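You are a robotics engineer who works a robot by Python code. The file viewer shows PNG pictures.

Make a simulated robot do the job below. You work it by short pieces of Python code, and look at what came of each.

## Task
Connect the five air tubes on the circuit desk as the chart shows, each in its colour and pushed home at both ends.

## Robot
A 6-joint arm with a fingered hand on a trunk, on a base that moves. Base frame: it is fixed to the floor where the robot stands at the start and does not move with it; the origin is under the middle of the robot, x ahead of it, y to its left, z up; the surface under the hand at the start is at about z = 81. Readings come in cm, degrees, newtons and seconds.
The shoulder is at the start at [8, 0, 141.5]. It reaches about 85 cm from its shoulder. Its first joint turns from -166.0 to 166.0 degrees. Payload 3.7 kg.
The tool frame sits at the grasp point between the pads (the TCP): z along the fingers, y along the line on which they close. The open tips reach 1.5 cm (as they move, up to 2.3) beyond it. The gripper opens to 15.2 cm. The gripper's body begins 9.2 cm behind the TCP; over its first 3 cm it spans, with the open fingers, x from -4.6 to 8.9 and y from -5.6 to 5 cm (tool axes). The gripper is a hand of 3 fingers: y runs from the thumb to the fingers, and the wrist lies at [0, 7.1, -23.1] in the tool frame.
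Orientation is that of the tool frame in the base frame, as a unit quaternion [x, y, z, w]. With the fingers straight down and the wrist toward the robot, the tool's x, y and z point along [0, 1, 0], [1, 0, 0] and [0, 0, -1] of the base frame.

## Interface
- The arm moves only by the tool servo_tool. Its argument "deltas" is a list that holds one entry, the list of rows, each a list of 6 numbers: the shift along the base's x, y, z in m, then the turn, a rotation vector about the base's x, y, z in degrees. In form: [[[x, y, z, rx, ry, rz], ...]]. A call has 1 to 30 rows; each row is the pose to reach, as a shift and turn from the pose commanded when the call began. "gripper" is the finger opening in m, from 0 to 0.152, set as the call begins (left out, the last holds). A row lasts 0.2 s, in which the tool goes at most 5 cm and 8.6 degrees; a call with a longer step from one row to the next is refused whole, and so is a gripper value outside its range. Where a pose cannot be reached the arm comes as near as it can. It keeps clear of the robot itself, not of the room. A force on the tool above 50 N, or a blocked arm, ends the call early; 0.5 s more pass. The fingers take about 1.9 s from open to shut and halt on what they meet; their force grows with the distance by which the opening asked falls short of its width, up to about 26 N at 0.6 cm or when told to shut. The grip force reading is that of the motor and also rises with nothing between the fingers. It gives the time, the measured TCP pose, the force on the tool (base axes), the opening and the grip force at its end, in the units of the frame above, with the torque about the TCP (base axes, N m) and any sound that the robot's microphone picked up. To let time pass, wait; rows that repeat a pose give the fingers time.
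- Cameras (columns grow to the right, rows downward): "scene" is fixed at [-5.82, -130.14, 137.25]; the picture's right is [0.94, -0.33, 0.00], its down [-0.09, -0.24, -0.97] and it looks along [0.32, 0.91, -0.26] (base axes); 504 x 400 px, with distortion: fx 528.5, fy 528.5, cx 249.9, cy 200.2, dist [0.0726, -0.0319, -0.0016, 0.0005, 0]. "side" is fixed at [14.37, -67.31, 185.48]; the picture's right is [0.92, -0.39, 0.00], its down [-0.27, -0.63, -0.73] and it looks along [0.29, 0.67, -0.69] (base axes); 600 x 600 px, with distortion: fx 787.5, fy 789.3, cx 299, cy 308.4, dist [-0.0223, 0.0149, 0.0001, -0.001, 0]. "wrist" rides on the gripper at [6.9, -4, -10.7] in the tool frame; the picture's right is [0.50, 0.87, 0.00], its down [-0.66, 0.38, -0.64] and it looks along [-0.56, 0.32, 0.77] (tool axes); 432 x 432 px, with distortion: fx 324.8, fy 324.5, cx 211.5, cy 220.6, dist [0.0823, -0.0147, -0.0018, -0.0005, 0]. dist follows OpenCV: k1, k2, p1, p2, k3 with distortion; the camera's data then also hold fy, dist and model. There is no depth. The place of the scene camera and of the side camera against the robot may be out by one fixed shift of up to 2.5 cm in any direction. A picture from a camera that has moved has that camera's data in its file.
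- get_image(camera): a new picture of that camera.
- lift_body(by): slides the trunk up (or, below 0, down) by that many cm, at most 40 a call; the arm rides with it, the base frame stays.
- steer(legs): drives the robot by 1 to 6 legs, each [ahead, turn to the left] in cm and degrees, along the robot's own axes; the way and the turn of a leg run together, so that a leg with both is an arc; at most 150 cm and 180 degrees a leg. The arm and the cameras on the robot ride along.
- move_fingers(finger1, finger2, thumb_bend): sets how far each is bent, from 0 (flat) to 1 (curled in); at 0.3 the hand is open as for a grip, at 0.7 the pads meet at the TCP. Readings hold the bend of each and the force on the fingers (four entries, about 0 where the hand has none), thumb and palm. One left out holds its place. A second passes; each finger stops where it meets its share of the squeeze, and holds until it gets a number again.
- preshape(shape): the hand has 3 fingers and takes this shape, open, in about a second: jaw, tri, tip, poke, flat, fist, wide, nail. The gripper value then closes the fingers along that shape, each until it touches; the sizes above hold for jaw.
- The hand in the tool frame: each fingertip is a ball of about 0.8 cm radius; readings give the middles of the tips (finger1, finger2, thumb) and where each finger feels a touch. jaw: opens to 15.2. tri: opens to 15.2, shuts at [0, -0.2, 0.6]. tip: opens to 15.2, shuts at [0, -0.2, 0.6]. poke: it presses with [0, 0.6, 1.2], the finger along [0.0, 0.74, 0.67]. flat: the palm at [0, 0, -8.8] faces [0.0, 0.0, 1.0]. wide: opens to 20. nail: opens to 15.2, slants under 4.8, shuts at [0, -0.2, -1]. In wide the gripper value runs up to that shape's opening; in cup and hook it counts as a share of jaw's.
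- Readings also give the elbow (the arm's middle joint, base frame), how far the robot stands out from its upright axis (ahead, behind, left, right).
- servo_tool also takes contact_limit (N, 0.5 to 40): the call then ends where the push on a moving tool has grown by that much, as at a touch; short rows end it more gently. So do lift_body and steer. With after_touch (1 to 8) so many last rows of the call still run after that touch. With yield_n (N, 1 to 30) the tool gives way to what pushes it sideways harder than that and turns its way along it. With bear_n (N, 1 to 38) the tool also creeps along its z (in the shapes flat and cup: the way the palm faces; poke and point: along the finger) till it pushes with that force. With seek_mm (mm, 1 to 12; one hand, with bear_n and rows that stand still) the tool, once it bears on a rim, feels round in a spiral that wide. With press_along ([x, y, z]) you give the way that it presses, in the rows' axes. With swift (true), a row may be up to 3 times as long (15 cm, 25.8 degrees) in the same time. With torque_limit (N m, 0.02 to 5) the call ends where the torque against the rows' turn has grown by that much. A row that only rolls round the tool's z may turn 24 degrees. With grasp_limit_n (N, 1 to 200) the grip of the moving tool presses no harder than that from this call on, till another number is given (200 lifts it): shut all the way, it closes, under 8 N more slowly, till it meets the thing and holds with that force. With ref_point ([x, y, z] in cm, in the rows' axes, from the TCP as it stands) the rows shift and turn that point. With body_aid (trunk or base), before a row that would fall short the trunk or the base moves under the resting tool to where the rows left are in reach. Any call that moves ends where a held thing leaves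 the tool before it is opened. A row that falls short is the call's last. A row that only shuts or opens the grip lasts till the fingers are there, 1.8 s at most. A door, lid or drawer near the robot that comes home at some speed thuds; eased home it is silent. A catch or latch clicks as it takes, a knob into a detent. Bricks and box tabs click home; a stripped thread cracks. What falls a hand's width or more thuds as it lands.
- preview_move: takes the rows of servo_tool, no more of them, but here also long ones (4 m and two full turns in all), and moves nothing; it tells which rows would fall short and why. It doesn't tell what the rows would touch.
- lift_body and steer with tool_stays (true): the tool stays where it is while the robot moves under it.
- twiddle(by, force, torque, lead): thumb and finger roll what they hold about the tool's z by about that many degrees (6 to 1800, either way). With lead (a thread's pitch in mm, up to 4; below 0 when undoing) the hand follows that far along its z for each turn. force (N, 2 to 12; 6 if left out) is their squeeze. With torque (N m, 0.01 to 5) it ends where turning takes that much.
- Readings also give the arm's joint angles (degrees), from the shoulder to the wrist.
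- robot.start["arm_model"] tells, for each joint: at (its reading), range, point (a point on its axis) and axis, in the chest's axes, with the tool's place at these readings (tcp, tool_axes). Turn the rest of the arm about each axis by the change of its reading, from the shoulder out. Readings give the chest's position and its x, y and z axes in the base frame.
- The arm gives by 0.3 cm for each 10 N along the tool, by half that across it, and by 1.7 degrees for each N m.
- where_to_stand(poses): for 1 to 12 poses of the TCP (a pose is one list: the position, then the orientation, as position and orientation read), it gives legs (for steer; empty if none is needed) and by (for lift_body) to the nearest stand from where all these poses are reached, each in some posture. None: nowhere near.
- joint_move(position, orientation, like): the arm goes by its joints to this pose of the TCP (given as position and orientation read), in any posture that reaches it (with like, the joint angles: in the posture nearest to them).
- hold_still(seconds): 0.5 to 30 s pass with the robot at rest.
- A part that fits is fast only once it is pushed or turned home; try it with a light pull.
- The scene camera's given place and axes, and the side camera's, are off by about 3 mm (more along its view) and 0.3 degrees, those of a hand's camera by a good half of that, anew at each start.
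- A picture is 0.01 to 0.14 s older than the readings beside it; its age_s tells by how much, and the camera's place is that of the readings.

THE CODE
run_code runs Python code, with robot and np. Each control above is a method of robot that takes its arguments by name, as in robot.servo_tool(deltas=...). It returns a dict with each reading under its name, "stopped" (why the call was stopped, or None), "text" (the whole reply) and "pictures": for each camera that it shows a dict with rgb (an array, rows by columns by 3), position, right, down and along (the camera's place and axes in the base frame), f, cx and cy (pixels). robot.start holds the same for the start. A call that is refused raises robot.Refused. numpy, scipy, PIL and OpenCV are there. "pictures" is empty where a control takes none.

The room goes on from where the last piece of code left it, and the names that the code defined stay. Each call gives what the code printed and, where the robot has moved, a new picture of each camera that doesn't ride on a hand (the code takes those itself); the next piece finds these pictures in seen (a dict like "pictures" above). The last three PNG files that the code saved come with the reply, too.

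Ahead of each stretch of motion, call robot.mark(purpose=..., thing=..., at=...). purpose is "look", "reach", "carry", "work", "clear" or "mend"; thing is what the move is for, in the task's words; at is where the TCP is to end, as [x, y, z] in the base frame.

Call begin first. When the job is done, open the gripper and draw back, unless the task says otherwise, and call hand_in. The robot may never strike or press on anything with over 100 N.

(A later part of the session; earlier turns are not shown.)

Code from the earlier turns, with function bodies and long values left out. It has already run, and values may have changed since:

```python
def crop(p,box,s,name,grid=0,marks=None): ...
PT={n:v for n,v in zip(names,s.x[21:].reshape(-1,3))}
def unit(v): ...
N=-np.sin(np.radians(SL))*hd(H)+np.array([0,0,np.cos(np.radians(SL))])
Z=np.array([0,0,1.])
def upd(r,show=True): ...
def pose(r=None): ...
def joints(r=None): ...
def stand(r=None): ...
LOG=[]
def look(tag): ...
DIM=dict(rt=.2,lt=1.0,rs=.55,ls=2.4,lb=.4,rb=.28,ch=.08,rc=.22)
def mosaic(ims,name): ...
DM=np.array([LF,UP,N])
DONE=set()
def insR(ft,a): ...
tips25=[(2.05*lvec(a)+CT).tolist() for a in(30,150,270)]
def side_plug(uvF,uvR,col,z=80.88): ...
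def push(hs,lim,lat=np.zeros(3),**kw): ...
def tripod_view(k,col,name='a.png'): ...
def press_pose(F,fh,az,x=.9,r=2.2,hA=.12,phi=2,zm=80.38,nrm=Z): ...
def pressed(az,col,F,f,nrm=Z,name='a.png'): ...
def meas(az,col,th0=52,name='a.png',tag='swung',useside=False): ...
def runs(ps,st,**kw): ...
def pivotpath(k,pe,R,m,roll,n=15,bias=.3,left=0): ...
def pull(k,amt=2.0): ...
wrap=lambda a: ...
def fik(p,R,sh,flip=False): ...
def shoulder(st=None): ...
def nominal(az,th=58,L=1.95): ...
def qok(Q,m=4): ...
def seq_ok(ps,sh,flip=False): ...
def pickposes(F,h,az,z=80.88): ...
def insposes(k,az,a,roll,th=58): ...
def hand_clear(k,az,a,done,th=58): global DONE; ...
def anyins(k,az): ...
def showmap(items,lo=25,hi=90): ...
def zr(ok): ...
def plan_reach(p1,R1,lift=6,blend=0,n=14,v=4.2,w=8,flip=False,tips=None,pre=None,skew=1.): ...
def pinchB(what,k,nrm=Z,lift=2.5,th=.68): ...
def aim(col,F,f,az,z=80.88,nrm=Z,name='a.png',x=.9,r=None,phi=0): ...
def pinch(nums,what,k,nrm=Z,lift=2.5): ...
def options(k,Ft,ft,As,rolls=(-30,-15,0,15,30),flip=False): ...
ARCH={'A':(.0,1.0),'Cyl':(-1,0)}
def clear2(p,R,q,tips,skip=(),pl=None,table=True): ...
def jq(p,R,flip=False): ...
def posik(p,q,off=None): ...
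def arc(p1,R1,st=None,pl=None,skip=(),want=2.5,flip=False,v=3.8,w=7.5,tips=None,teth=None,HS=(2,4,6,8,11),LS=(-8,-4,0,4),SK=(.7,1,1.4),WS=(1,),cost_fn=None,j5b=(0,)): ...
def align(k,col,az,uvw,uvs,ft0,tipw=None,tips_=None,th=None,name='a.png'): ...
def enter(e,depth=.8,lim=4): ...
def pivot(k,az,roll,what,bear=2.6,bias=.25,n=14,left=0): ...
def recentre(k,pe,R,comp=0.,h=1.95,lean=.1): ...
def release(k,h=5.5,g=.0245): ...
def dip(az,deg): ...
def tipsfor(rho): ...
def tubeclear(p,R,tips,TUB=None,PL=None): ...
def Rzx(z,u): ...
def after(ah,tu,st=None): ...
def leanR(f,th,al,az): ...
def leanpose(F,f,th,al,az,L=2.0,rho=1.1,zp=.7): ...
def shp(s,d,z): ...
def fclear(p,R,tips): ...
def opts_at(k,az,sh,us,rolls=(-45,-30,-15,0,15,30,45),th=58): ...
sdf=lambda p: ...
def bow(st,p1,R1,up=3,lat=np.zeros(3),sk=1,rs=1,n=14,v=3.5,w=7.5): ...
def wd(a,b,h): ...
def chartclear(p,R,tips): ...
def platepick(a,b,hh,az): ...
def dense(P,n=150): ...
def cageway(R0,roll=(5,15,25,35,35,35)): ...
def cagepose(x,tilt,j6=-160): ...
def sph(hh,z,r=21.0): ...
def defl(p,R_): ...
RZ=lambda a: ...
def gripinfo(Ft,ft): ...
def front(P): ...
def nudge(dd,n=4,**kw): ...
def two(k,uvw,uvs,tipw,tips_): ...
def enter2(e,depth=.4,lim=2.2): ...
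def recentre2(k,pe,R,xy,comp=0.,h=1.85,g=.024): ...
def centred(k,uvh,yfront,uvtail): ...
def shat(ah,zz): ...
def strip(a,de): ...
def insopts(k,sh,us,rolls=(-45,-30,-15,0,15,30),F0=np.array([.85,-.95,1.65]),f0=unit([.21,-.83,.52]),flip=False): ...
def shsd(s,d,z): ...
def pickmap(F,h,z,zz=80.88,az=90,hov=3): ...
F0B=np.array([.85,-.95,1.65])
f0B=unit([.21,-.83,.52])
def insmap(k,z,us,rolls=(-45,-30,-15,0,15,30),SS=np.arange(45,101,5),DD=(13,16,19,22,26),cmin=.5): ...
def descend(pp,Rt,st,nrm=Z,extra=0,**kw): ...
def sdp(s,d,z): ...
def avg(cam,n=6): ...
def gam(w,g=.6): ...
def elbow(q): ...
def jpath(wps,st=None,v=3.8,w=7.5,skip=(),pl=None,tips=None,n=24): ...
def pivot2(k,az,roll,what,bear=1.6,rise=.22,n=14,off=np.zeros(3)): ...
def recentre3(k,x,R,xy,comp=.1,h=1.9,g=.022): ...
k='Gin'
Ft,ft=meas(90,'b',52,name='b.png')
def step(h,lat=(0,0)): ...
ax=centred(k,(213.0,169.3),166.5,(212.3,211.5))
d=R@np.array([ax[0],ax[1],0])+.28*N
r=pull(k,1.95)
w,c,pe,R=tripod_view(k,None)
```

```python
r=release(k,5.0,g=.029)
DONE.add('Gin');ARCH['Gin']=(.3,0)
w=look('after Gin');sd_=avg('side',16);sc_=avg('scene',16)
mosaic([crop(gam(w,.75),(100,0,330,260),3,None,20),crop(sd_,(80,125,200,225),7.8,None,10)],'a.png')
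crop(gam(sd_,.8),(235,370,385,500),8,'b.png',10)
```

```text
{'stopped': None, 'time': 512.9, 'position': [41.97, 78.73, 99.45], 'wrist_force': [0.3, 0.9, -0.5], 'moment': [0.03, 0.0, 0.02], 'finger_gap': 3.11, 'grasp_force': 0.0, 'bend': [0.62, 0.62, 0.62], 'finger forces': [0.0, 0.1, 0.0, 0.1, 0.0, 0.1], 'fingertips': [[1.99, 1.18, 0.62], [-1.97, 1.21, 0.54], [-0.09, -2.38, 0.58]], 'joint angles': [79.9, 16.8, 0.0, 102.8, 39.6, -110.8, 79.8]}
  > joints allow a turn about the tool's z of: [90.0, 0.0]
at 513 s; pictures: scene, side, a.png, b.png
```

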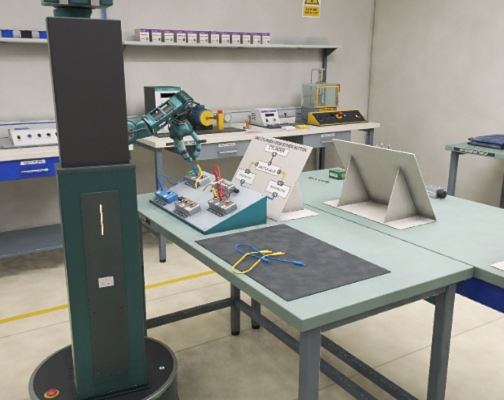

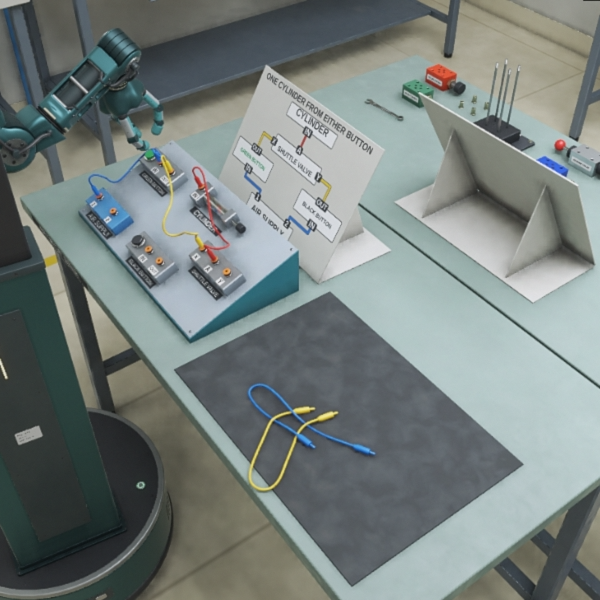

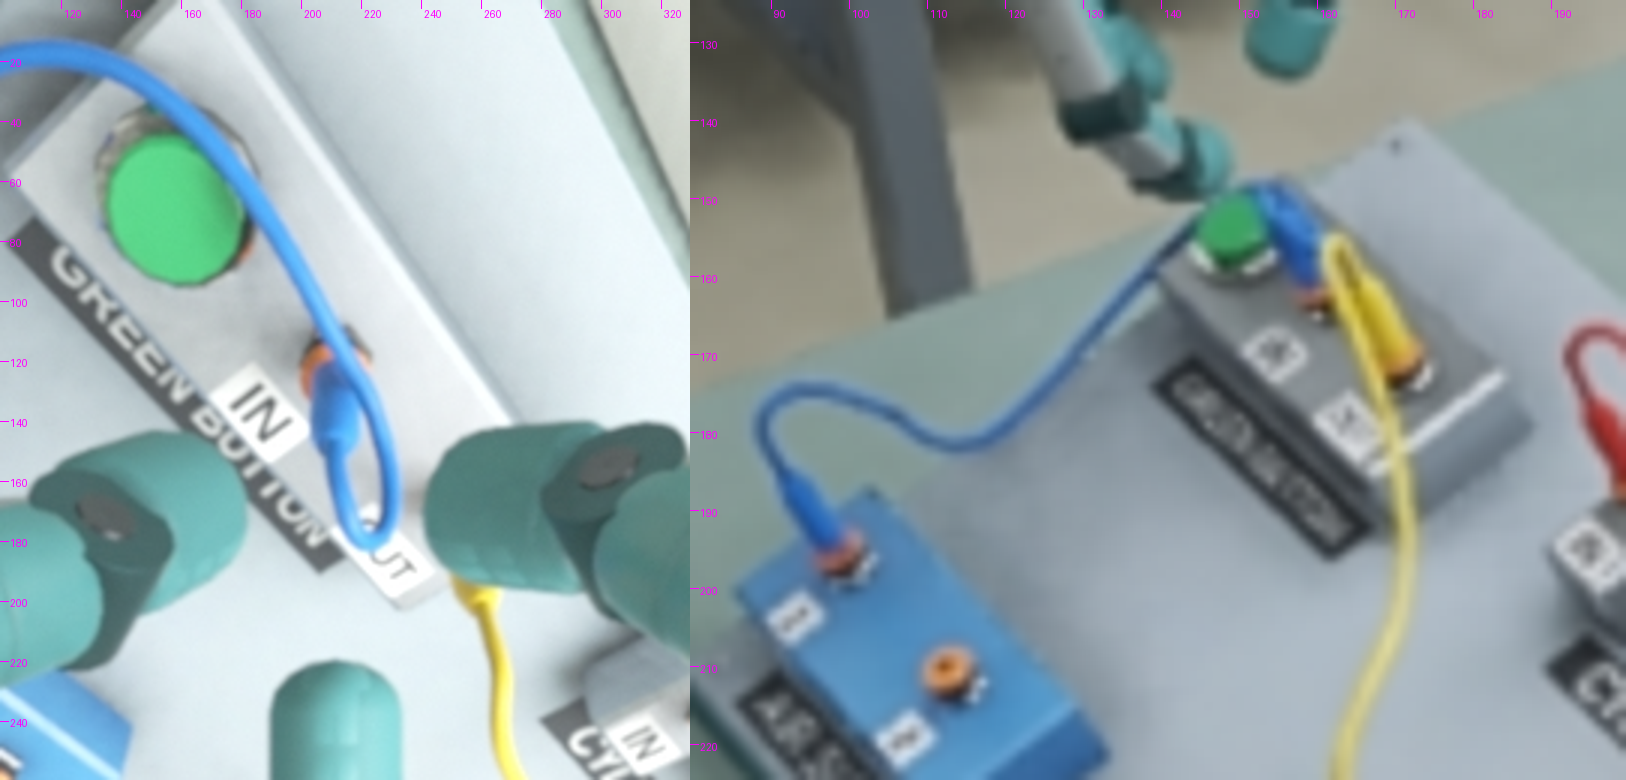

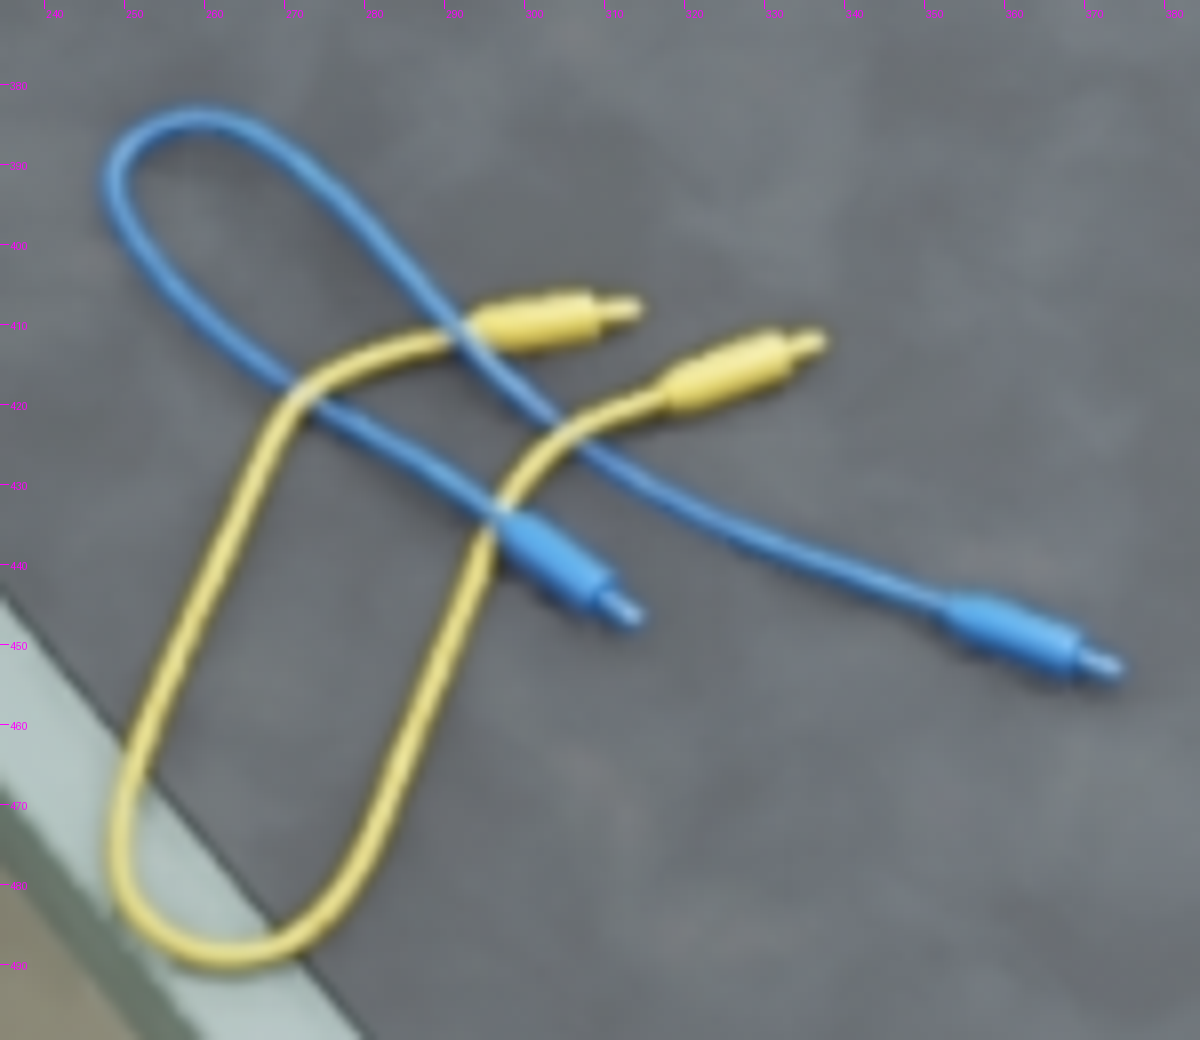

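```python
mosaic([crop(gam(sd_,.8),(262,402,312,442),18,None,5),crop(gam(sc_,.8),(235,240,285,270),18,None,5)],'a.png')
```

```text
at 513 s; pictures: a.png
```

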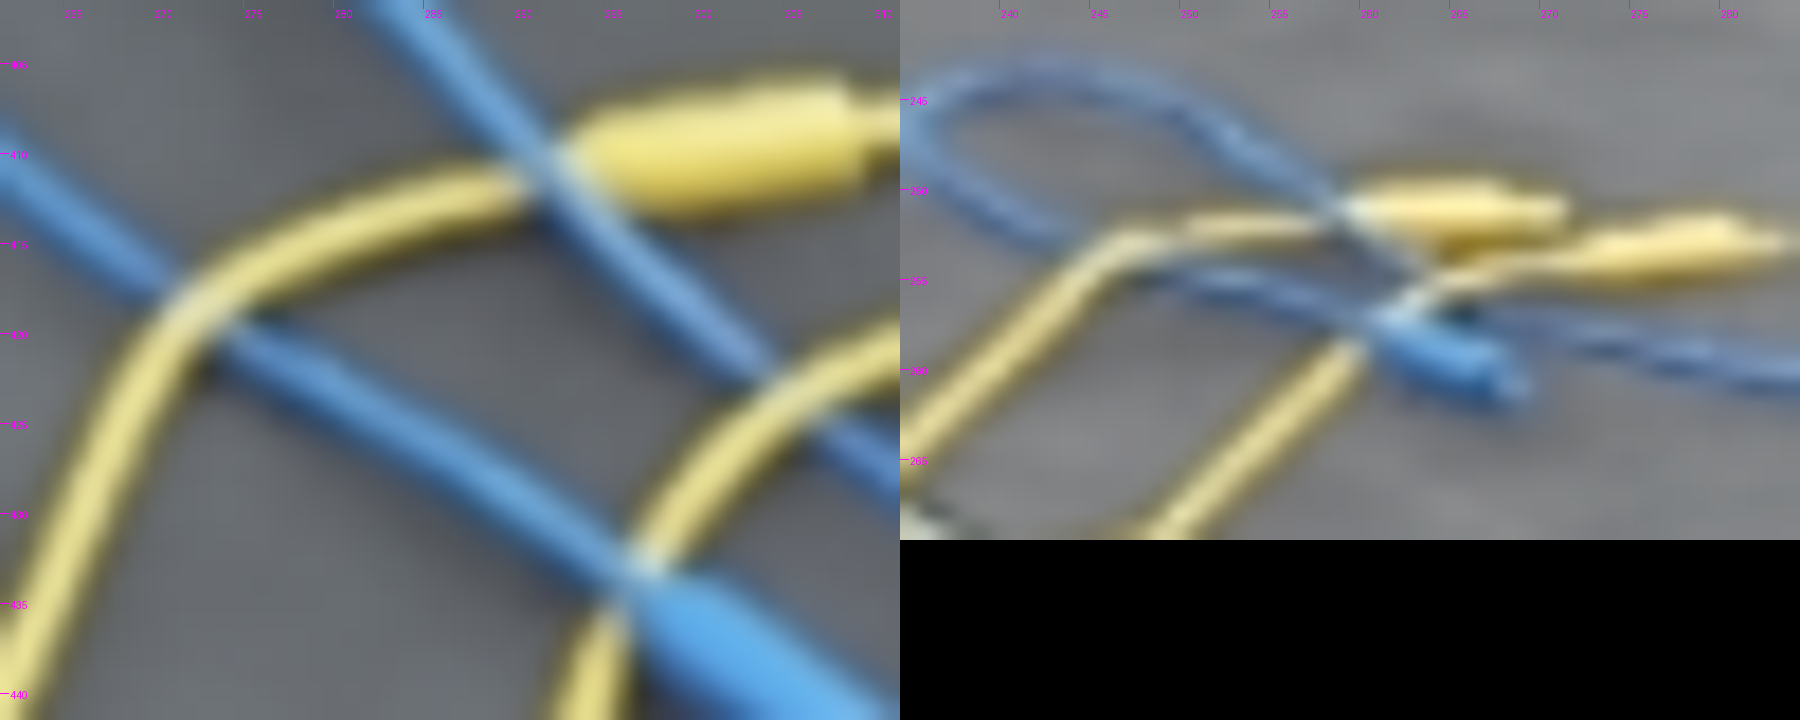

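```python
PL={}
for n,(uF,uR,col) in dict(Ya=((309,408.5),(294,410.5),'y'),Yb=((332.3,413.5),(318,418.3),'y'),Ba=((309.3,443),(298.5,435.3),'b'),Bb=((368.7,451.3),(353,445.5),'b')).items():
    F,f=side_plug(uF,uR,col);PL[n]=(F,f);print(n,F,'heading %.1f'%np.degrees(np.arctan2(f[1],f[0])),np.round(sdf(F),1))
F,f=PL['Yb']
pp,Rp=press_pose(F,f,90,r=2.07,x=.95,phi=0)
for D in range(-70,-34,5):
    sh=shat(D,143.7);q=fik(pp,Rp,sh[None])[0];q2=fik(pp+10*Z,Rp,sh[None])[0]
    print(D,np.round(sdf(sh),1),sh[:2].round(1),q.round(),q2.round())
    print('    Y',insopts('Y',sh,range(165,271,15),F0=F0B,f0=f0B))
print(F0B,f0B)
```

```text
F [50.53 10.79 80.88] f [ 94.71 -32.09  -0.01] head -18.7 rms 0.9 {}
Ya [50.53 10.79 80.88] heading -18.7 [ 39.7 -17.4]
F [53.51  8.26 80.88] f [99.99  1.35  0.01] head 0.8 rms 0.8 {}
Yb [53.51  8.26 80.88] heading 0.8 [ 36.6 -19.8]
F [47.45  3.78 80.88] f [ 39.68 -91.79   0.  ] head -66.6 rms 0.76 {}
Ba [47.45  3.78 80.88] heading -66.6 [ 33.6 -12.9]
F [55.7  -1.35 80.88] f [ 66.54 -74.65   0.  ] head -48.3 rms 0.58 {}
Bb [55.7  -1.35 80.88] heading -48.3 [ 26.7 -19.7]
-70 [31.4 29.5] [ 6.6 -7.9] [ -23.   24.   55.  -21.  -42. -147.] [ -23.   21.   81.  -15.  -65. -156.]
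    Y []
-65 [36.3 28.8] [ 6.3 -2.9] [ -16.   21.   60.  -14.  -42. -158.] [ -16.   19.   85.  -11.  -65. -164.]
    Y []
-60 [41.3 28. ] [5.9 2.1] [  -9.   19.   62.   -8.  -42. -168.] [  -9.   18.   87.   -6.  -64. -171.]
    Y ['u165 j3=37 j6=78 r(-45, 0) c-0.0', 'u180 j3=55 j6=58 r(-45, -15) c0.7', 'u195 j3=65 j6=36 r(-45, -30) c0.9', 'u210 j3=72 j6=12 r(-45, -45) c0.9', 'u240 j3=74 j6=-44 r(30, 30) c1.1', 'u255 j3=71 j6=-69 r(15, 30) c1.1', 'u270 j3=64 j6=-90 r(0, 30) c1.1']
-55 [46.2 27.2] [5.6 7.1] [  -2.   19.   62.   -1.  -41. -179.] [  -2.   17.   87.   -1.  -64. -179.]
    Y ['u165 j3=57 j6=70 r(-45, 30) c-0.0', 'u180 j3=68 j6=51 r(-45, 30) c0.7', 'u195 j3=75 j6=29 r(-45, 30) c0.9', 'u210 j3=80 j6=3 r(-45, 30) c0.9', 'u225 j3=82 j6=-25 r(-45, 30) c1.0', 'u240 j3=80 j6=-54 r(-45, 30) c1.1', 'u255 j3=76 j6=-78 r(-45, 30) c1.1', 'u270 j3=70 j6=-97 r(-45, 30) c1.1']
-50 [51.1 26.5] [ 5.2 12. ] [  6.  20.  61.   6. -41. 170.] [  6.  18.  85.   5. -64. 173.]
    Y ['u165 j3=70 j6=63 r(-45, -15) c-0.0', 'u180 j3=78 j6=44 r(-45, -30) c0.7', 'u195 j3=83 j6=22 r(-45, -45) c0.9', 'u210 j3=86 j6=-6 r(30, 30) c0.9', 'u225 j3=86 j6=-37 r(15, 30) c1.0', 'u240 j3=85 j6=-65 r(0, 30) c1.1', 'u255 j3=80 j6=-87 r(-15, 30) c1.1', 'u270 j3=74 j6=-104 r(-30, 30) c1.1']
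-45 [56.1 25.7] [ 4.8 17. ] [ 12.  23.  56.  13. -41. 160.] [ 12.  20.  82.   9. -64. 166.]
    Y ['u165 j3=79 j6=57 r(-45, -30) c-0.0', 'u180 j3=85 j6=38 r(-45, -45) c0.7', 'u210 j3=90 j6=-18 r(30, 30) c0.9', 'u225 j3=90 j6=-50 r(15, 30) c1.0', 'u240 j3=87 j6=-76 r(0, 30) c1.1', 'u255 j3=82 j6=-96 r(-15, 30) c1.1', 'u270 j3=76 j6=-112 r(-30, 30) c1.1']
-40 [61.  24.9] [ 4.5 22. ] [ 19.  27.  49.  20. -40. 149.] [ 19.  23.  77.  14. -63. 158.]
    Y ['u165 j3=86 j6=51 r(-45, -45) c-0.0', 'u210 j3=93 j6=-34 r(30, 30) c0.9', 'u225 j3=91 j6=-65 r(15, 30) c1.0', 'u240 j3=88 j6=-88 r(0, 30) c1.1', 'u255 j3=83 j6=-105 r(-15, 30) c1.1', 'u270 j3=76 j6=-119 r(-30, 30) c1.1']
-35 [66.  24.2] [ 4.1 27. ] [ 25.  34.  37.  27. -37. 137.] [ 25.  28.  70.  18. -62. 151.]
    Y ['u210 j3=94 j6=-51 r(30, 30) c0.9', 'u225 j3=91 j6=-79 r(15, 30) c1.0', 'u240 j3=87 j6=-98 r(0, 30) c1.1', 'u255 j3=81 j6=-113 r(-15, 30) c1.1', 'u270 j3=74 j6=-127 r(-30, 30) c1.1']
[ 0.85 -0.95  1.65] [ 0.21 -0.83  0.52]
at 513 s; pictures: none, as the robot has not moved
```

```python
Fg,fg=np.array([.25,-.86,1.78]),unit([.12,-.77,.62])
for z in (141,143.7,147):
  for D in (-50,-48,-46):
    sh=shat(D,z);q=fik(pp,Rp,sh[None])[0];q2=fik(pp+8*Z,Rp,sh[None])[0]
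    o=[]
    for kk,u,ro in (('Y',180,-30),('Y',185,-35),('Y',195,-45),('Bout',180,-30),('Bout',165,-30),('Bin',180,-30)):
        R_=insR(fg,u);p=PT[kk]+.4*N-R_@Fg;pv=pivotpath(kk,p,R_,Fg-1.85*fg,ro,n=6);pe_,Re_=pv[-1]
        Q=np.array([fik(a,b,sh[None])[0] for a,b in [(p,R_)]+pv+[(pe_+5*N,Re_)]])
        o.append('%s u%d r%d j3 %.0f j5 %.0f/%.0f'%(kk,u,ro,Q[:,2].min(),Q[:-1,4].min(),Q[-1,4]))
    print(z,D,'pick j3 %d j6 %d/%d'%(q[2],q[5],q2[5]),o)
```

```text
141 -50 pick j3 68 j6 171/173 ['Y u180 r-30 j3 72 j5 -113/-123', 'Y u185 r-35 j3 72 j5 -113/-123', 'Y u195 r-45 j3 72 j5 -113/-123', 'Bout u180 r-30 j3 64 j5 -100/-111', 'Bout u165 r-30 j3 56 j5 -93/-103', 'Bin u180 r-30 j3 51 j5 -93/-104']
141 -48 pick j3 67 j6 167/170 ['Y u180 r-30 j3 75 j5 -115/-125', 'Y u185 r-35 j3 75 j5 -115/-125', 'Y u195 r-45 j3 75 j5 -115/-125', 'Bout u180 r-30 j3 70 j5 -103/-113', 'Bout u165 r-30 j3 63 j5 -96/-105', 'Bin u180 r-30 j3 58 j5 -97/-107']
141 -46 pick j3 65 j6 163/167 ['Y u180 r-30 j3 78 j5 -117/-127', 'Y u185 r-35 j3 78 j5 -117/-127', 'Y u195 r-45 j3 78 j5 -117/-127', 'Bout u180 r-30 j3 75 j5 -106/-115', 'Bout u165 r-30 j3 69 j5 -98/-107', 'Bin u180 r-30 j3 65 j5 -100/-110']
143.7 -50 pick j3 60 j6 170/172 ['Y u180 r-30 j3 66 j5 -108/-119', 'Y u185 r-35 j3 66 j5 -108/-119', 'Y u195 r-45 j3 66 j5 -108/-119', 'Bout u180 r-30 j3 58 j5 -94/-106', 'Bout u165 r-30 j3 45 j5 -88/-98', 'Bin u180 r-30 j3 41 j5 -86/-99']
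143.7 -48 pick j3 59 j6 166/169 ['Y u180 r-30 j3 70 j5 -110/-121', 'Y u185 r-35 j3 70 j5 -110/-121', 'Y u195 r-45 j3 70 j5 -110/-121', 'Bout u180 r-30 j3 64 j5 -97/-108', 'Bout u165 r-30 j3 53 j5 -91/-100', 'Bin u180 r-30 j3 50 j5 -91/-102']
143.7 -46 pick j3 57 j6 162/166 ['Y u180 r-30 j3 73 j5 -112/-122', 'Y u185 r-35 j3 73 j5 -112/-122', 'Y u195 r-45 j3 73 j5 -112/-122', 'Bout u180 r-30 j3 69 j5 -100/-110', 'Bout u165 r-30 j3 60 j5 -93/-103', 'Bin u180 r-30 j3 58 j5 -94/-105']
147 -50 pick j3 47 j6 168/172 ['Y u180 r-30 j3 58 j5 -101/-113', 'Y u185 r-35 j3 58 j5 -101/-113', 'Y u195 r-45 j3 58 j5 -101/-113', 'Bout u180 r-30 j3 44 j5 -86/-99', 'Bout u165 r-30 j3 nan j5 nan/-92', 'Bin u180 r-30 j3 nan j5 nan/-92']
147 -48 pick j3 45 j6 163/168 ['Y u180 r-30 j3 62 j5 -103/-114', 'Y u185 r-35 j3 62 j5 -103/-114', 'Y u195 r-45 j3 62 j5 -103/-114', 'Bout u180 r-30 j3 52 j5 -90/-102', 'Bout u165 r-30 j3 36 j5 -83/-94', 'Bin u180 r-30 j3 30 j5 -81/-96']
147 -46 pick j3 43 j6 157/165 ['Y u180 r-30 j3 65 j5 -105/-116', 'Y u185 r-35 j3 65 j5 -105/-116', 'Y u195 r-45 j3 65 j5 -105/-116', 'Bout u180 r-30 j3 58 j5 -93/-104', 'Bout u165 r-30 j3 46 j5 -86/-97', 'Bin u180 r-30 j3 43 j5 -86/-99']
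at 513 s; pictures: none, as the robot has not moved
```

```python
k='Y'
robot.mark(purpose='reach',thing='second yellow tube, first plug',at=pp.tolist())
r=upd(robot.lift_body(by=3.0),False);print(r['stopped'],pose()[0])
r=upd(robot.steer(legs=[[-48,0]]))
print(stand(),shoulder(),sdf(shoulder()))
print(fik(pp,Rp,shoulder()[None]).round(),fik(pp+3*Z,Rp,shoulder()[None]).round(),joints().round())
```

```text
None [ 41.9   78.84 102.45]
{'stopped': None, 'time': 517.3, 'position': [45.45, 31.1, 102.29], 'wrist_force': [0.3, -0.7, 0.1], 'moment': [0.03, 0.02, -0.03], 'finger_gap': 3.11, 'grasp_force': 0.1, 'bend': [0.62, 0.62, 0.62], 'finger forces': [0.0, 0.0, 0.0, 0.0, 0.0, 0.0], 'fingertips': [[1.99, 1.18, 0.62], [-1.97, 1.21, 0.54], [-0.09, -2.38, 0.58]], 'joint angles': [79.8, 16.9, 0.0, 102.8, 39.6, -110.9, 79.9]}
(5.78, 6.02, np.float64(94.3815676393155), 146.54) [  5.17  14.   146.54] (np.float64(53.05298490808864), np.float64(26.04916428323904))
[[  8.  23.  49.  11. -33. 164.]] [[  8.  21.  60.   9. -41. 166.]] [  80.   17.  103.   40. -111.   80.]
at 517 s; pictures: scene, side
```

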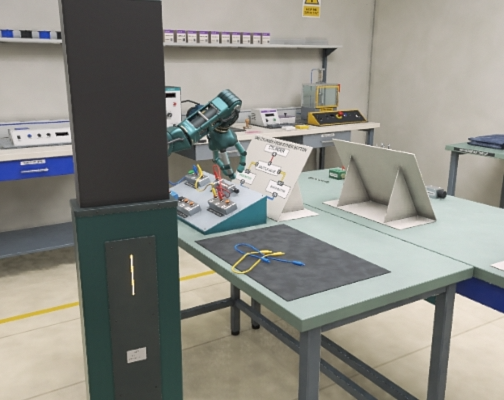

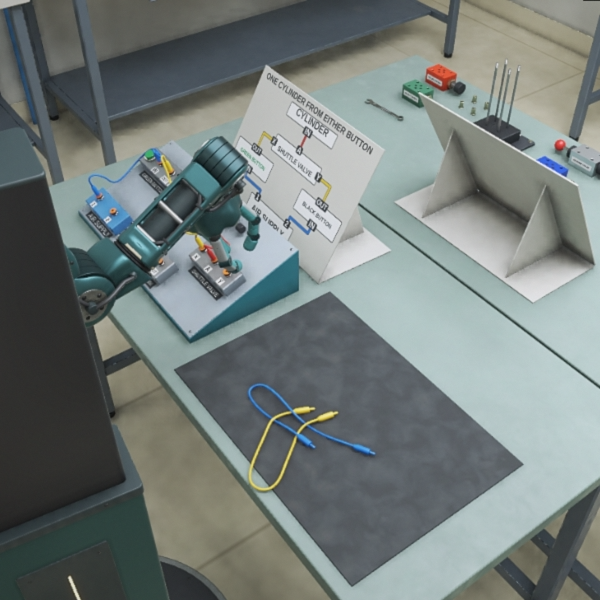

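```python
w=look('over desk end');crop(gam(w,.8),(0,0,432,432),2.3,'b.png',50)
ps,st_=arc(pp+2.4*Z,Rp,tips=tips25,HS=(0,2,4),LS=(-2,0,2),SK=(1,1.4),WS=(.8,1))
robot.mark(purpose='reach',thing='second yellow tube, first plug',at=pp.tolist())
r=runs(ps,st_,gripper=.0245,grasp_limit_n=22)
F_,f_,pp_,Rt,st_=aim('y',F,f,90,z=80.88,phi=0,x=.95,r=2.07)
print(F_,f_,fik(pp_,Rt,shoulder()[None]).round())
```

```text
qa [  80.   17.  103.   40. -111.   80.] qb [103.  21.  58.   9. -40. 166.] bow 0 0 1 1 0 len 30 cost 30
[(11.8, 'archA'), (12.4, 'archA'), (12.9, 'archA'), (13.1, 'box3'), (13.7, 'box3'), (12.5, 'table'), (11.3, 'table'), (10.0, 'table'), (8.8, 'table'), (7.5, 'table'), (6.3, 'table'), (5.0, 'table'), (3.8, 'table'), (2.6, 'table')]
rows 19 worst 0.01 maxstep 6.0 min [  80.   14.   58.    9. -111.   80.] max [103.  21. 103.  40. -40. 166.] end [103.  21.  58.   9. -40. 166.]
[[-10, 1, 12], [-12, 1, 11], [-15, 0, 9], [-18, 0, 7], [-20, -1, 5], [-23, -1, 3], [-26, -2, 1], [-29, -3, -1], [-32, -3, -3], [-34, -3, -5]]
{'stopped': None, 'time': 521.6, 'position': [52.28, 8.38, 84.64], 'wrist_force': [0.9, -0.2, -0.6], 'moment': [0.0, -0.04, -0.03], 'finger_gap': 2.44, 'grasp_force': 0.1, 'bend': [0.64, 0.64, 0.64], 'finger forces': [0.0, 0.0, 0.0, 0.0, 0.0, 0.1], 'fingertips': [[1.83, 1.0, 0.59], [-1.74, 0.97, 0.63], [-0.01, -2.09, 0.63]], 'joint angles': [102.5, 21.1, 0.0, 58.0, 8.9, -40.0, 166.3]}
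  > joints allow a turn about the tool's z of: [0.0, -70.0]
F [53.62  8.31 80.88] f [99.98  2.03 -0.1 ] head 1.2 rms 0.48 {}
shift [ 0.22 -0.09 -2.37] turn [ 0.04 -0.25  0.38]
[53.62  8.31 80.88] [1.   0.02 0.  ] [[  8.  24.  47.  11. -32. 163.]]
at 522 s; pictures: scene, side, b.png, a.png
```

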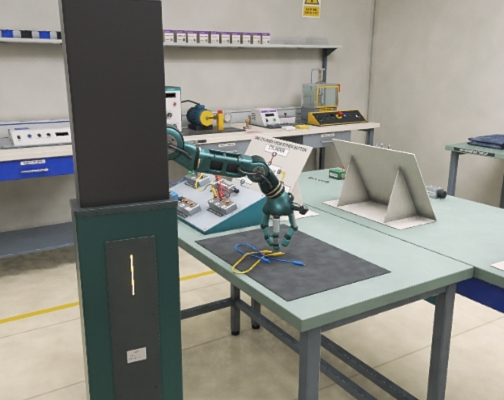

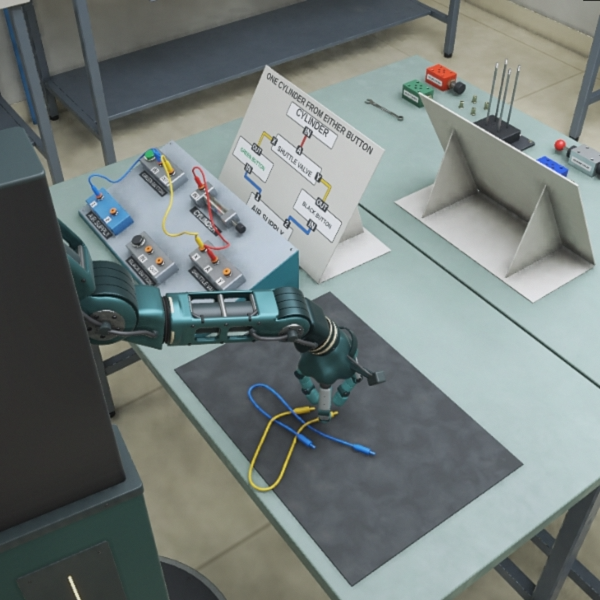

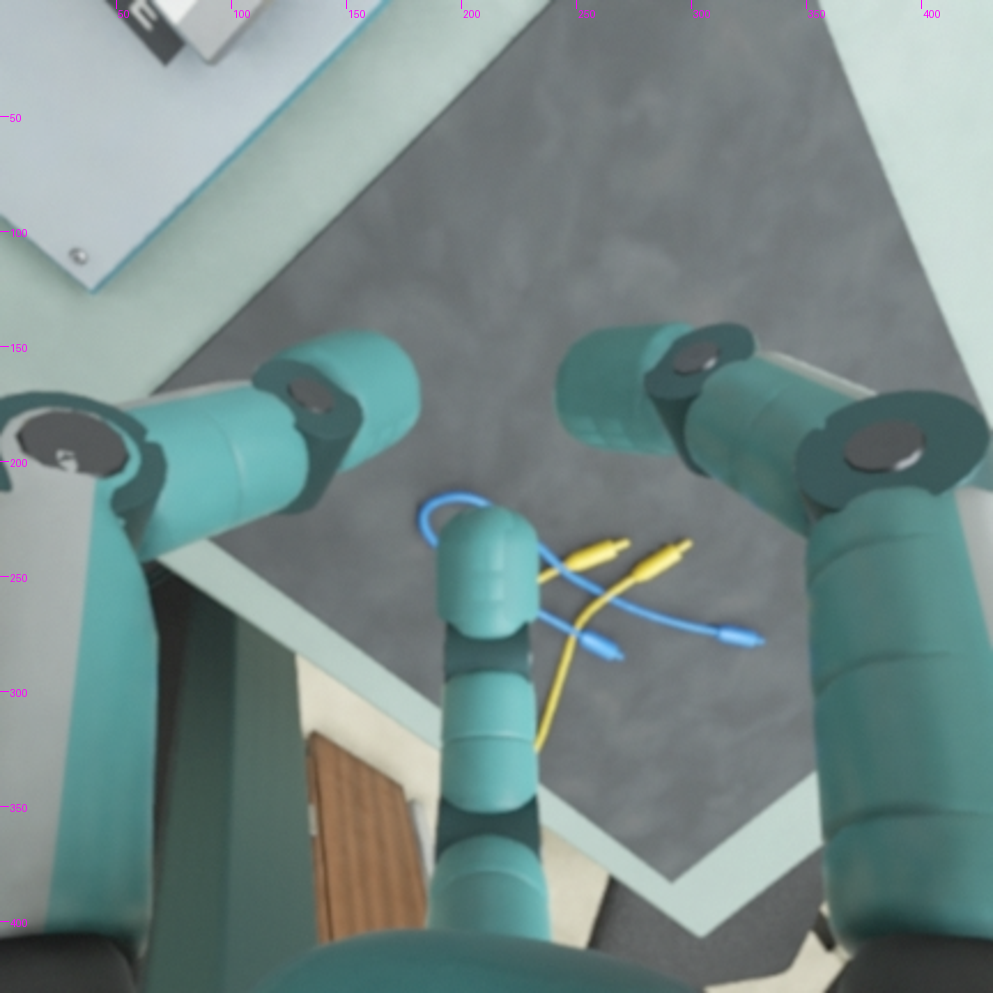

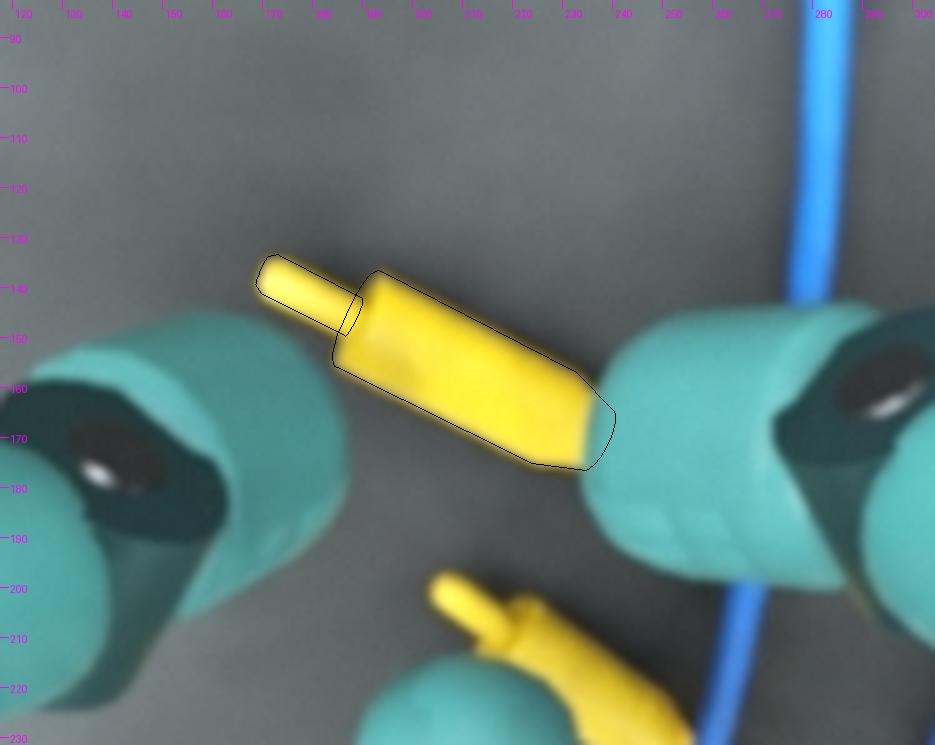

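```python
r=descend(pp_,Rt,st_)
pressed(90,'y',F_,f_)
crop(gam(LOG[-2],.8),(200,200,400,400),4,'b.png',20)
```

```text
{'stopped': "stopped in row 8: the force on the tool changed by as much as was asked; the commanded pose now lies on the row's line, as far along as the tool got", 'time': 524.1, 'position': [52.67, 8.25, 81.96], 'wrist_force': [0.5, -0.1, 2.3], 'moment': [0.0, -0.02, -0.01], 'finger_gap': 2.45, 'grasp_force': 0.1, 'bend': [0.64, 0.64, 0.64], 'finger forces': [0.1, 0.0, 0.1, 0.0, 1.7, 0.0], 'fingertips': [[1.83, 1.0, 0.59], [-1.74, 0.97, 0.63], [-0.01, -2.09, 0.63]], 'joint angles': [102.8, 24.4, 0.0, 46.1, 12.0, -31.0, 162.3]}
  > touch: [-, -, [-0.27, -1.81, 1.27]]
  > joints allow a turn about the tool's z of: [0.0, -50.0]
  > stopped in row 8: the force on the tool changed by as much as was asked; the commanded pose now lies on the row's line, as far along as the tool got
moved 0.11 0.03 yaw 5.1
  ahead -2.06 left -1.91 h 0.87
  ahead -2.03 left 1.66 h 0.83
  ahead 1.03 left -0.07 h 0.85
at 524 s; pictures: scene, side, a.png, b.png
```

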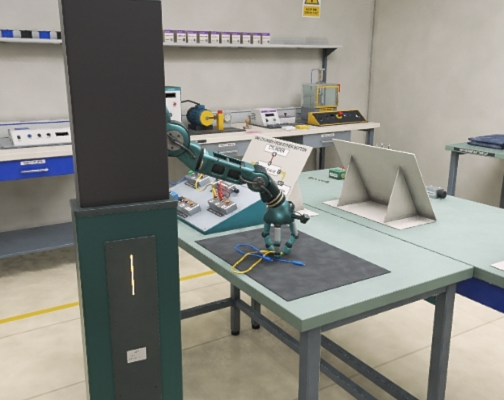

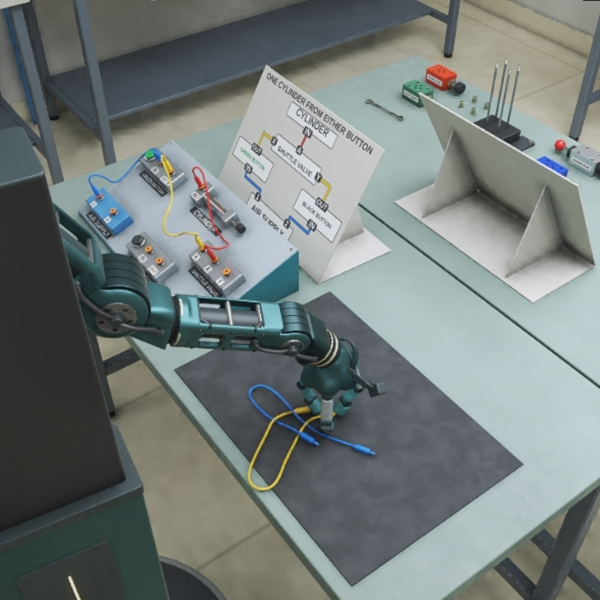

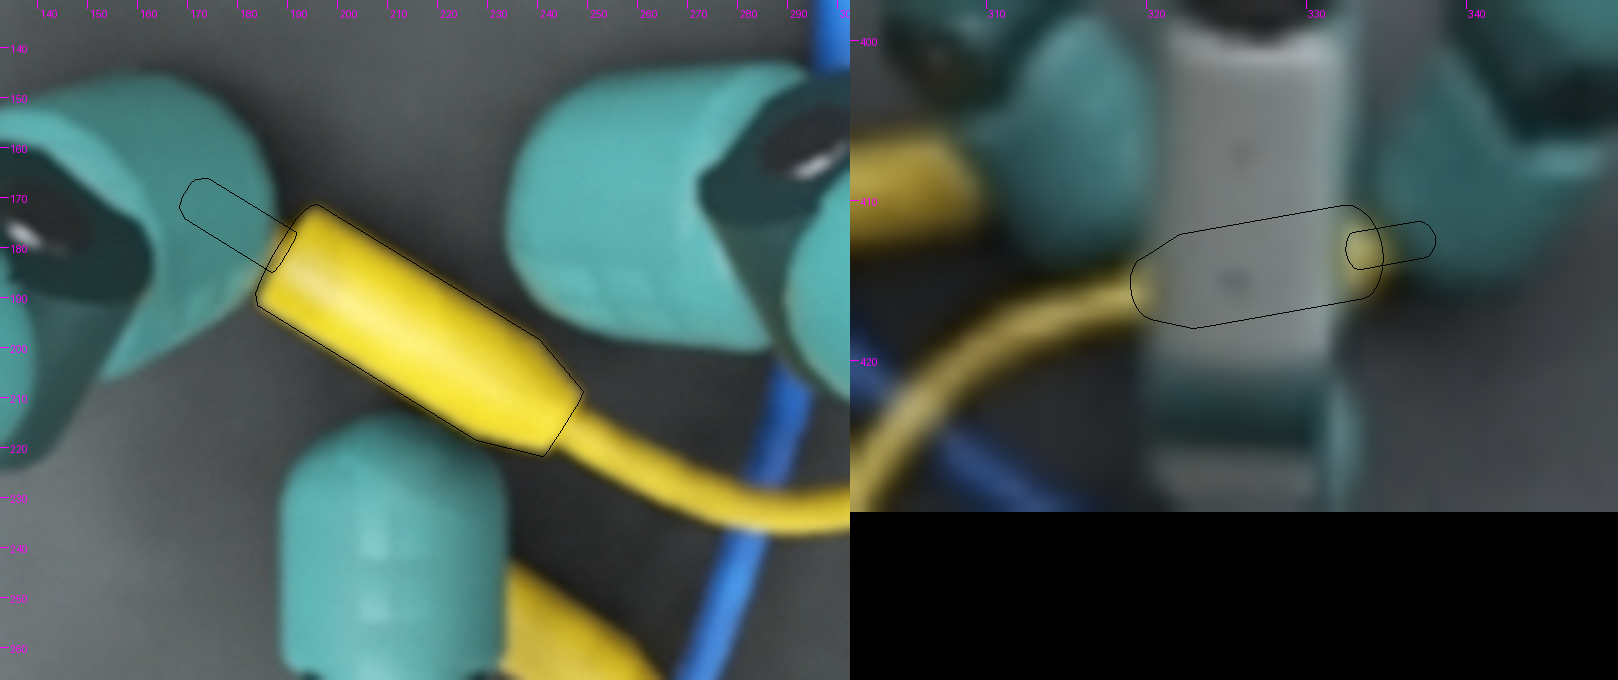

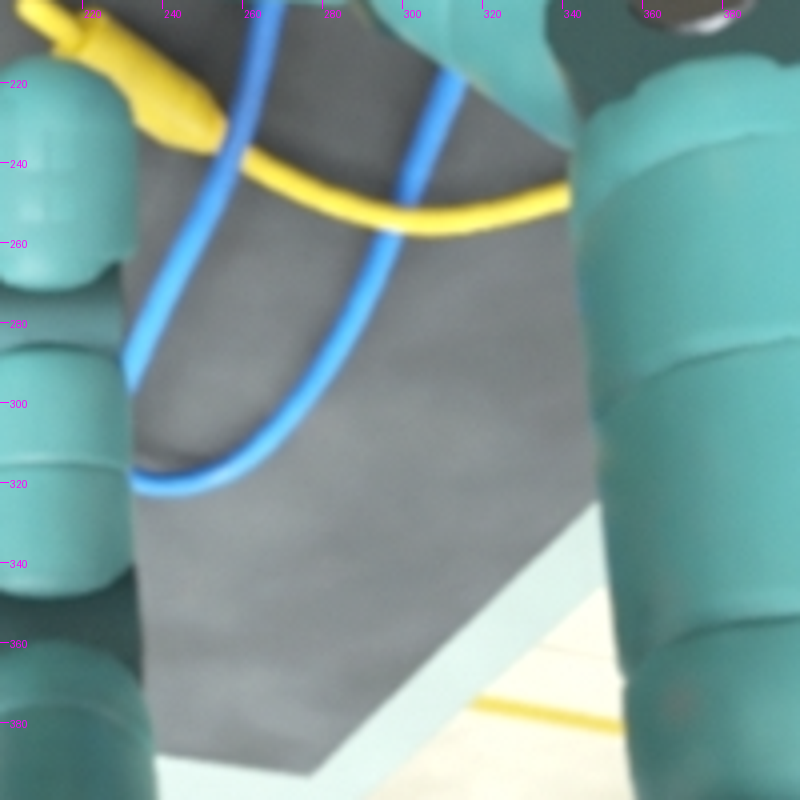

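```python
r=pinch(dict(finger1=.685,finger2=.712),'second yellow tube, first plug, to SHUTTLE Y',k)
```

```text
{'stopped': None, 'time': 525.4, 'position': [52.66, 8.3, 82.06], 'wrist_force': [-0.6, 1.5, 3.7], 'moment': [0.04, 0.03, -0.02], 'finger_gap': 1.43, 'grasp_force': 8.5, 'bend': [0.67, 0.67, 0.63], 'finger forces': [6.1, 9.5, 0.0, 0.0, 0.7, 0.0], 'fingertips': [[1.04, 0.7, 0.61], [-0.96, 0.66, 0.8], [-0.01, -2.09, 0.63]], 'joint angles': [102.8, 24.1, 0.0, 46.8, 12.0, -31.6, 162.5]}
  > mean force: [-0.5, 0.92, 3.0]
  > touch: [[0.47, 0.69, 0.68], [-0.63, 0.57, 1.07], [-0.01, -1.92, 1.27]]
{'stopped': None, 'time': 526.7, 'position': [52.74, 8.18, 84.42], 'wrist_force': [0.3, -0.4, -0.5], 'moment': [-0.04, 0.02, -0.04], 'finger_gap': 1.56, 'grasp_force': 6.2, 'bend': [0.67, 0.68, 0.64], 'finger forces': [6.1, 5.8, 0.0, 0.0, 0.4, 0.0], 'fingertips': [[1.2, 0.71, 0.73], [-1.04, 0.62, 0.7], [-0.02, -2.16, 0.72]], 'joint angles': [102.8, 21.5, 0.0, 56.9, 9.9, -38.8, 164.8]}
  > touch: [[0.62, 0.63, 0.68], [-0.43, 0.65, 0.69], [0.21, -1.88, 1.48]]
  > joints allow a turn about the tool's z of: [0.0, -60.0]
at 527 s; pictures: scene, side, b.png
```

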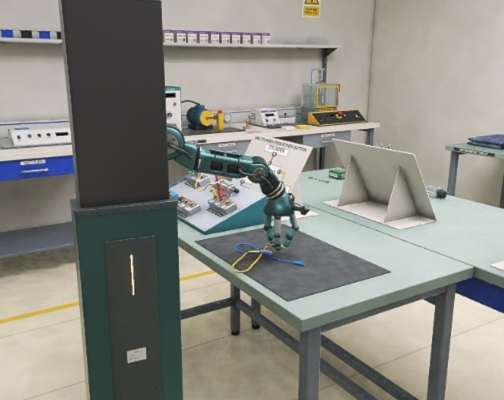

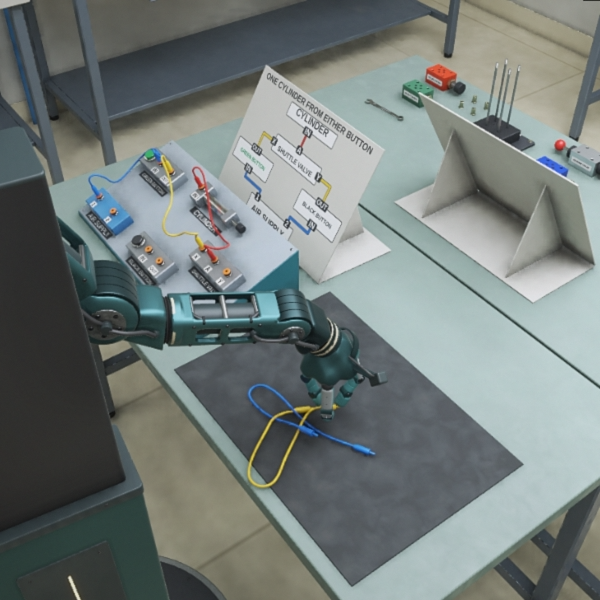

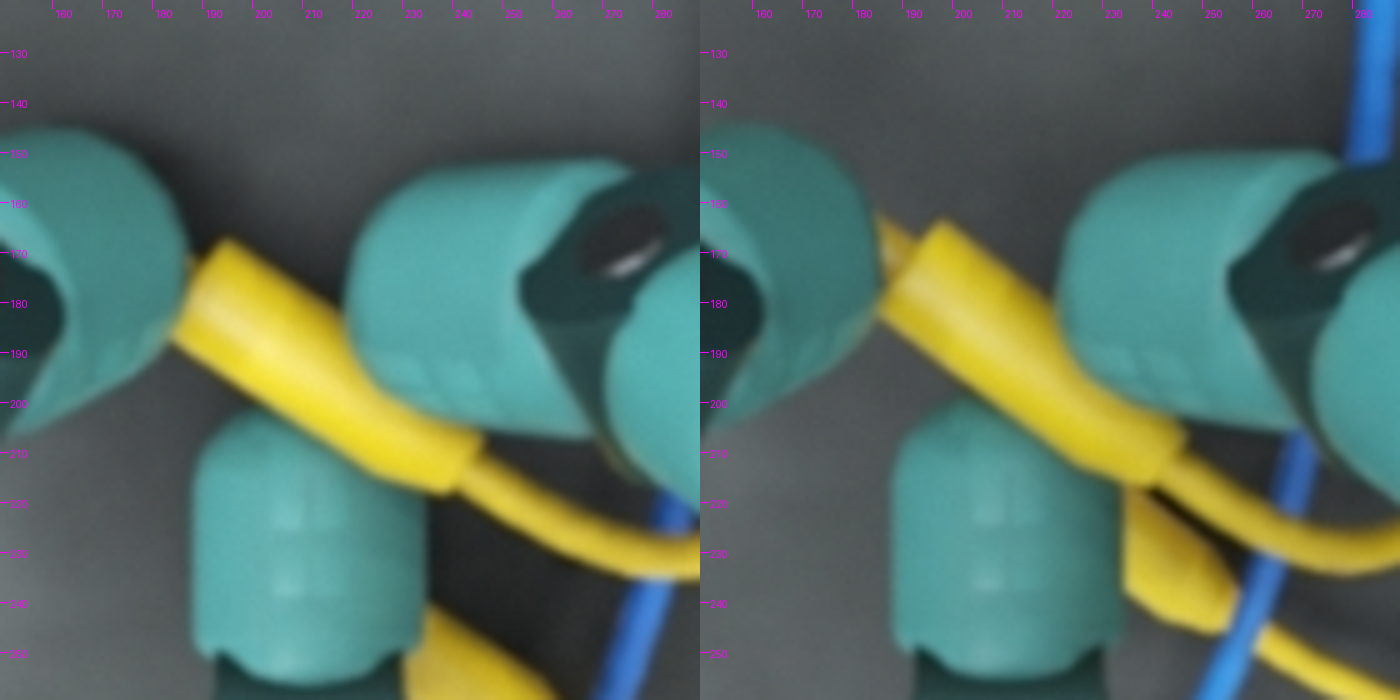

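```python
r=upd(robot.move_fingers(thumb_bend=.68))
Ft,ft=meas(90,'y',52);gripinfo(Ft,ft)
sd_=avg('side',8);crop(gam(sd_,.8),(235,370,385,500),7,'b.png',10)
```

```text
{'stopped': None, 'time': 528.0, 'position': [52.73, 8.2, 84.41], 'wrist_force': [0.0, -0.7, -0.2], 'moment': [0.0, 0.02, -0.03], 'finger_gap': 0.64, 'grasp_force': 0.0, 'bend': [0.68, 0.71, 0.68], 'finger forces': [0.0, 0.0, 0.0, 0.0, 0.0, 0.0], 'fingertips': [[1.07, 0.55, 0.68], [-0.38, 0.21, 0.6], [0.0, -1.18, 0.59]], 'joint angles': [102.8, 21.6, 0.0, 56.8, 9.9, -38.8, 164.9]}
  > mean force: [0.01, 0.14, -0.29]
Traceback (most recent call last):
  File "code396", line 2, in <module>
    Ft,ft=meas(90,'y',52);gripinfo(Ft,ft)
          ~~~~^^^^^^^^^^^
  File "code114", line 11, in meas
    w=look(tag);v=viapt(az);m=midt(az);print('mid',m,'via',v)
                  ~~~~~^^^^
  File "code114", line 8, in viapt
    if t[i] is None: return None
       ~^^^
TypeError: 'NoneType' object is not subscriptable
at 528 s; pictures: scene, side
```

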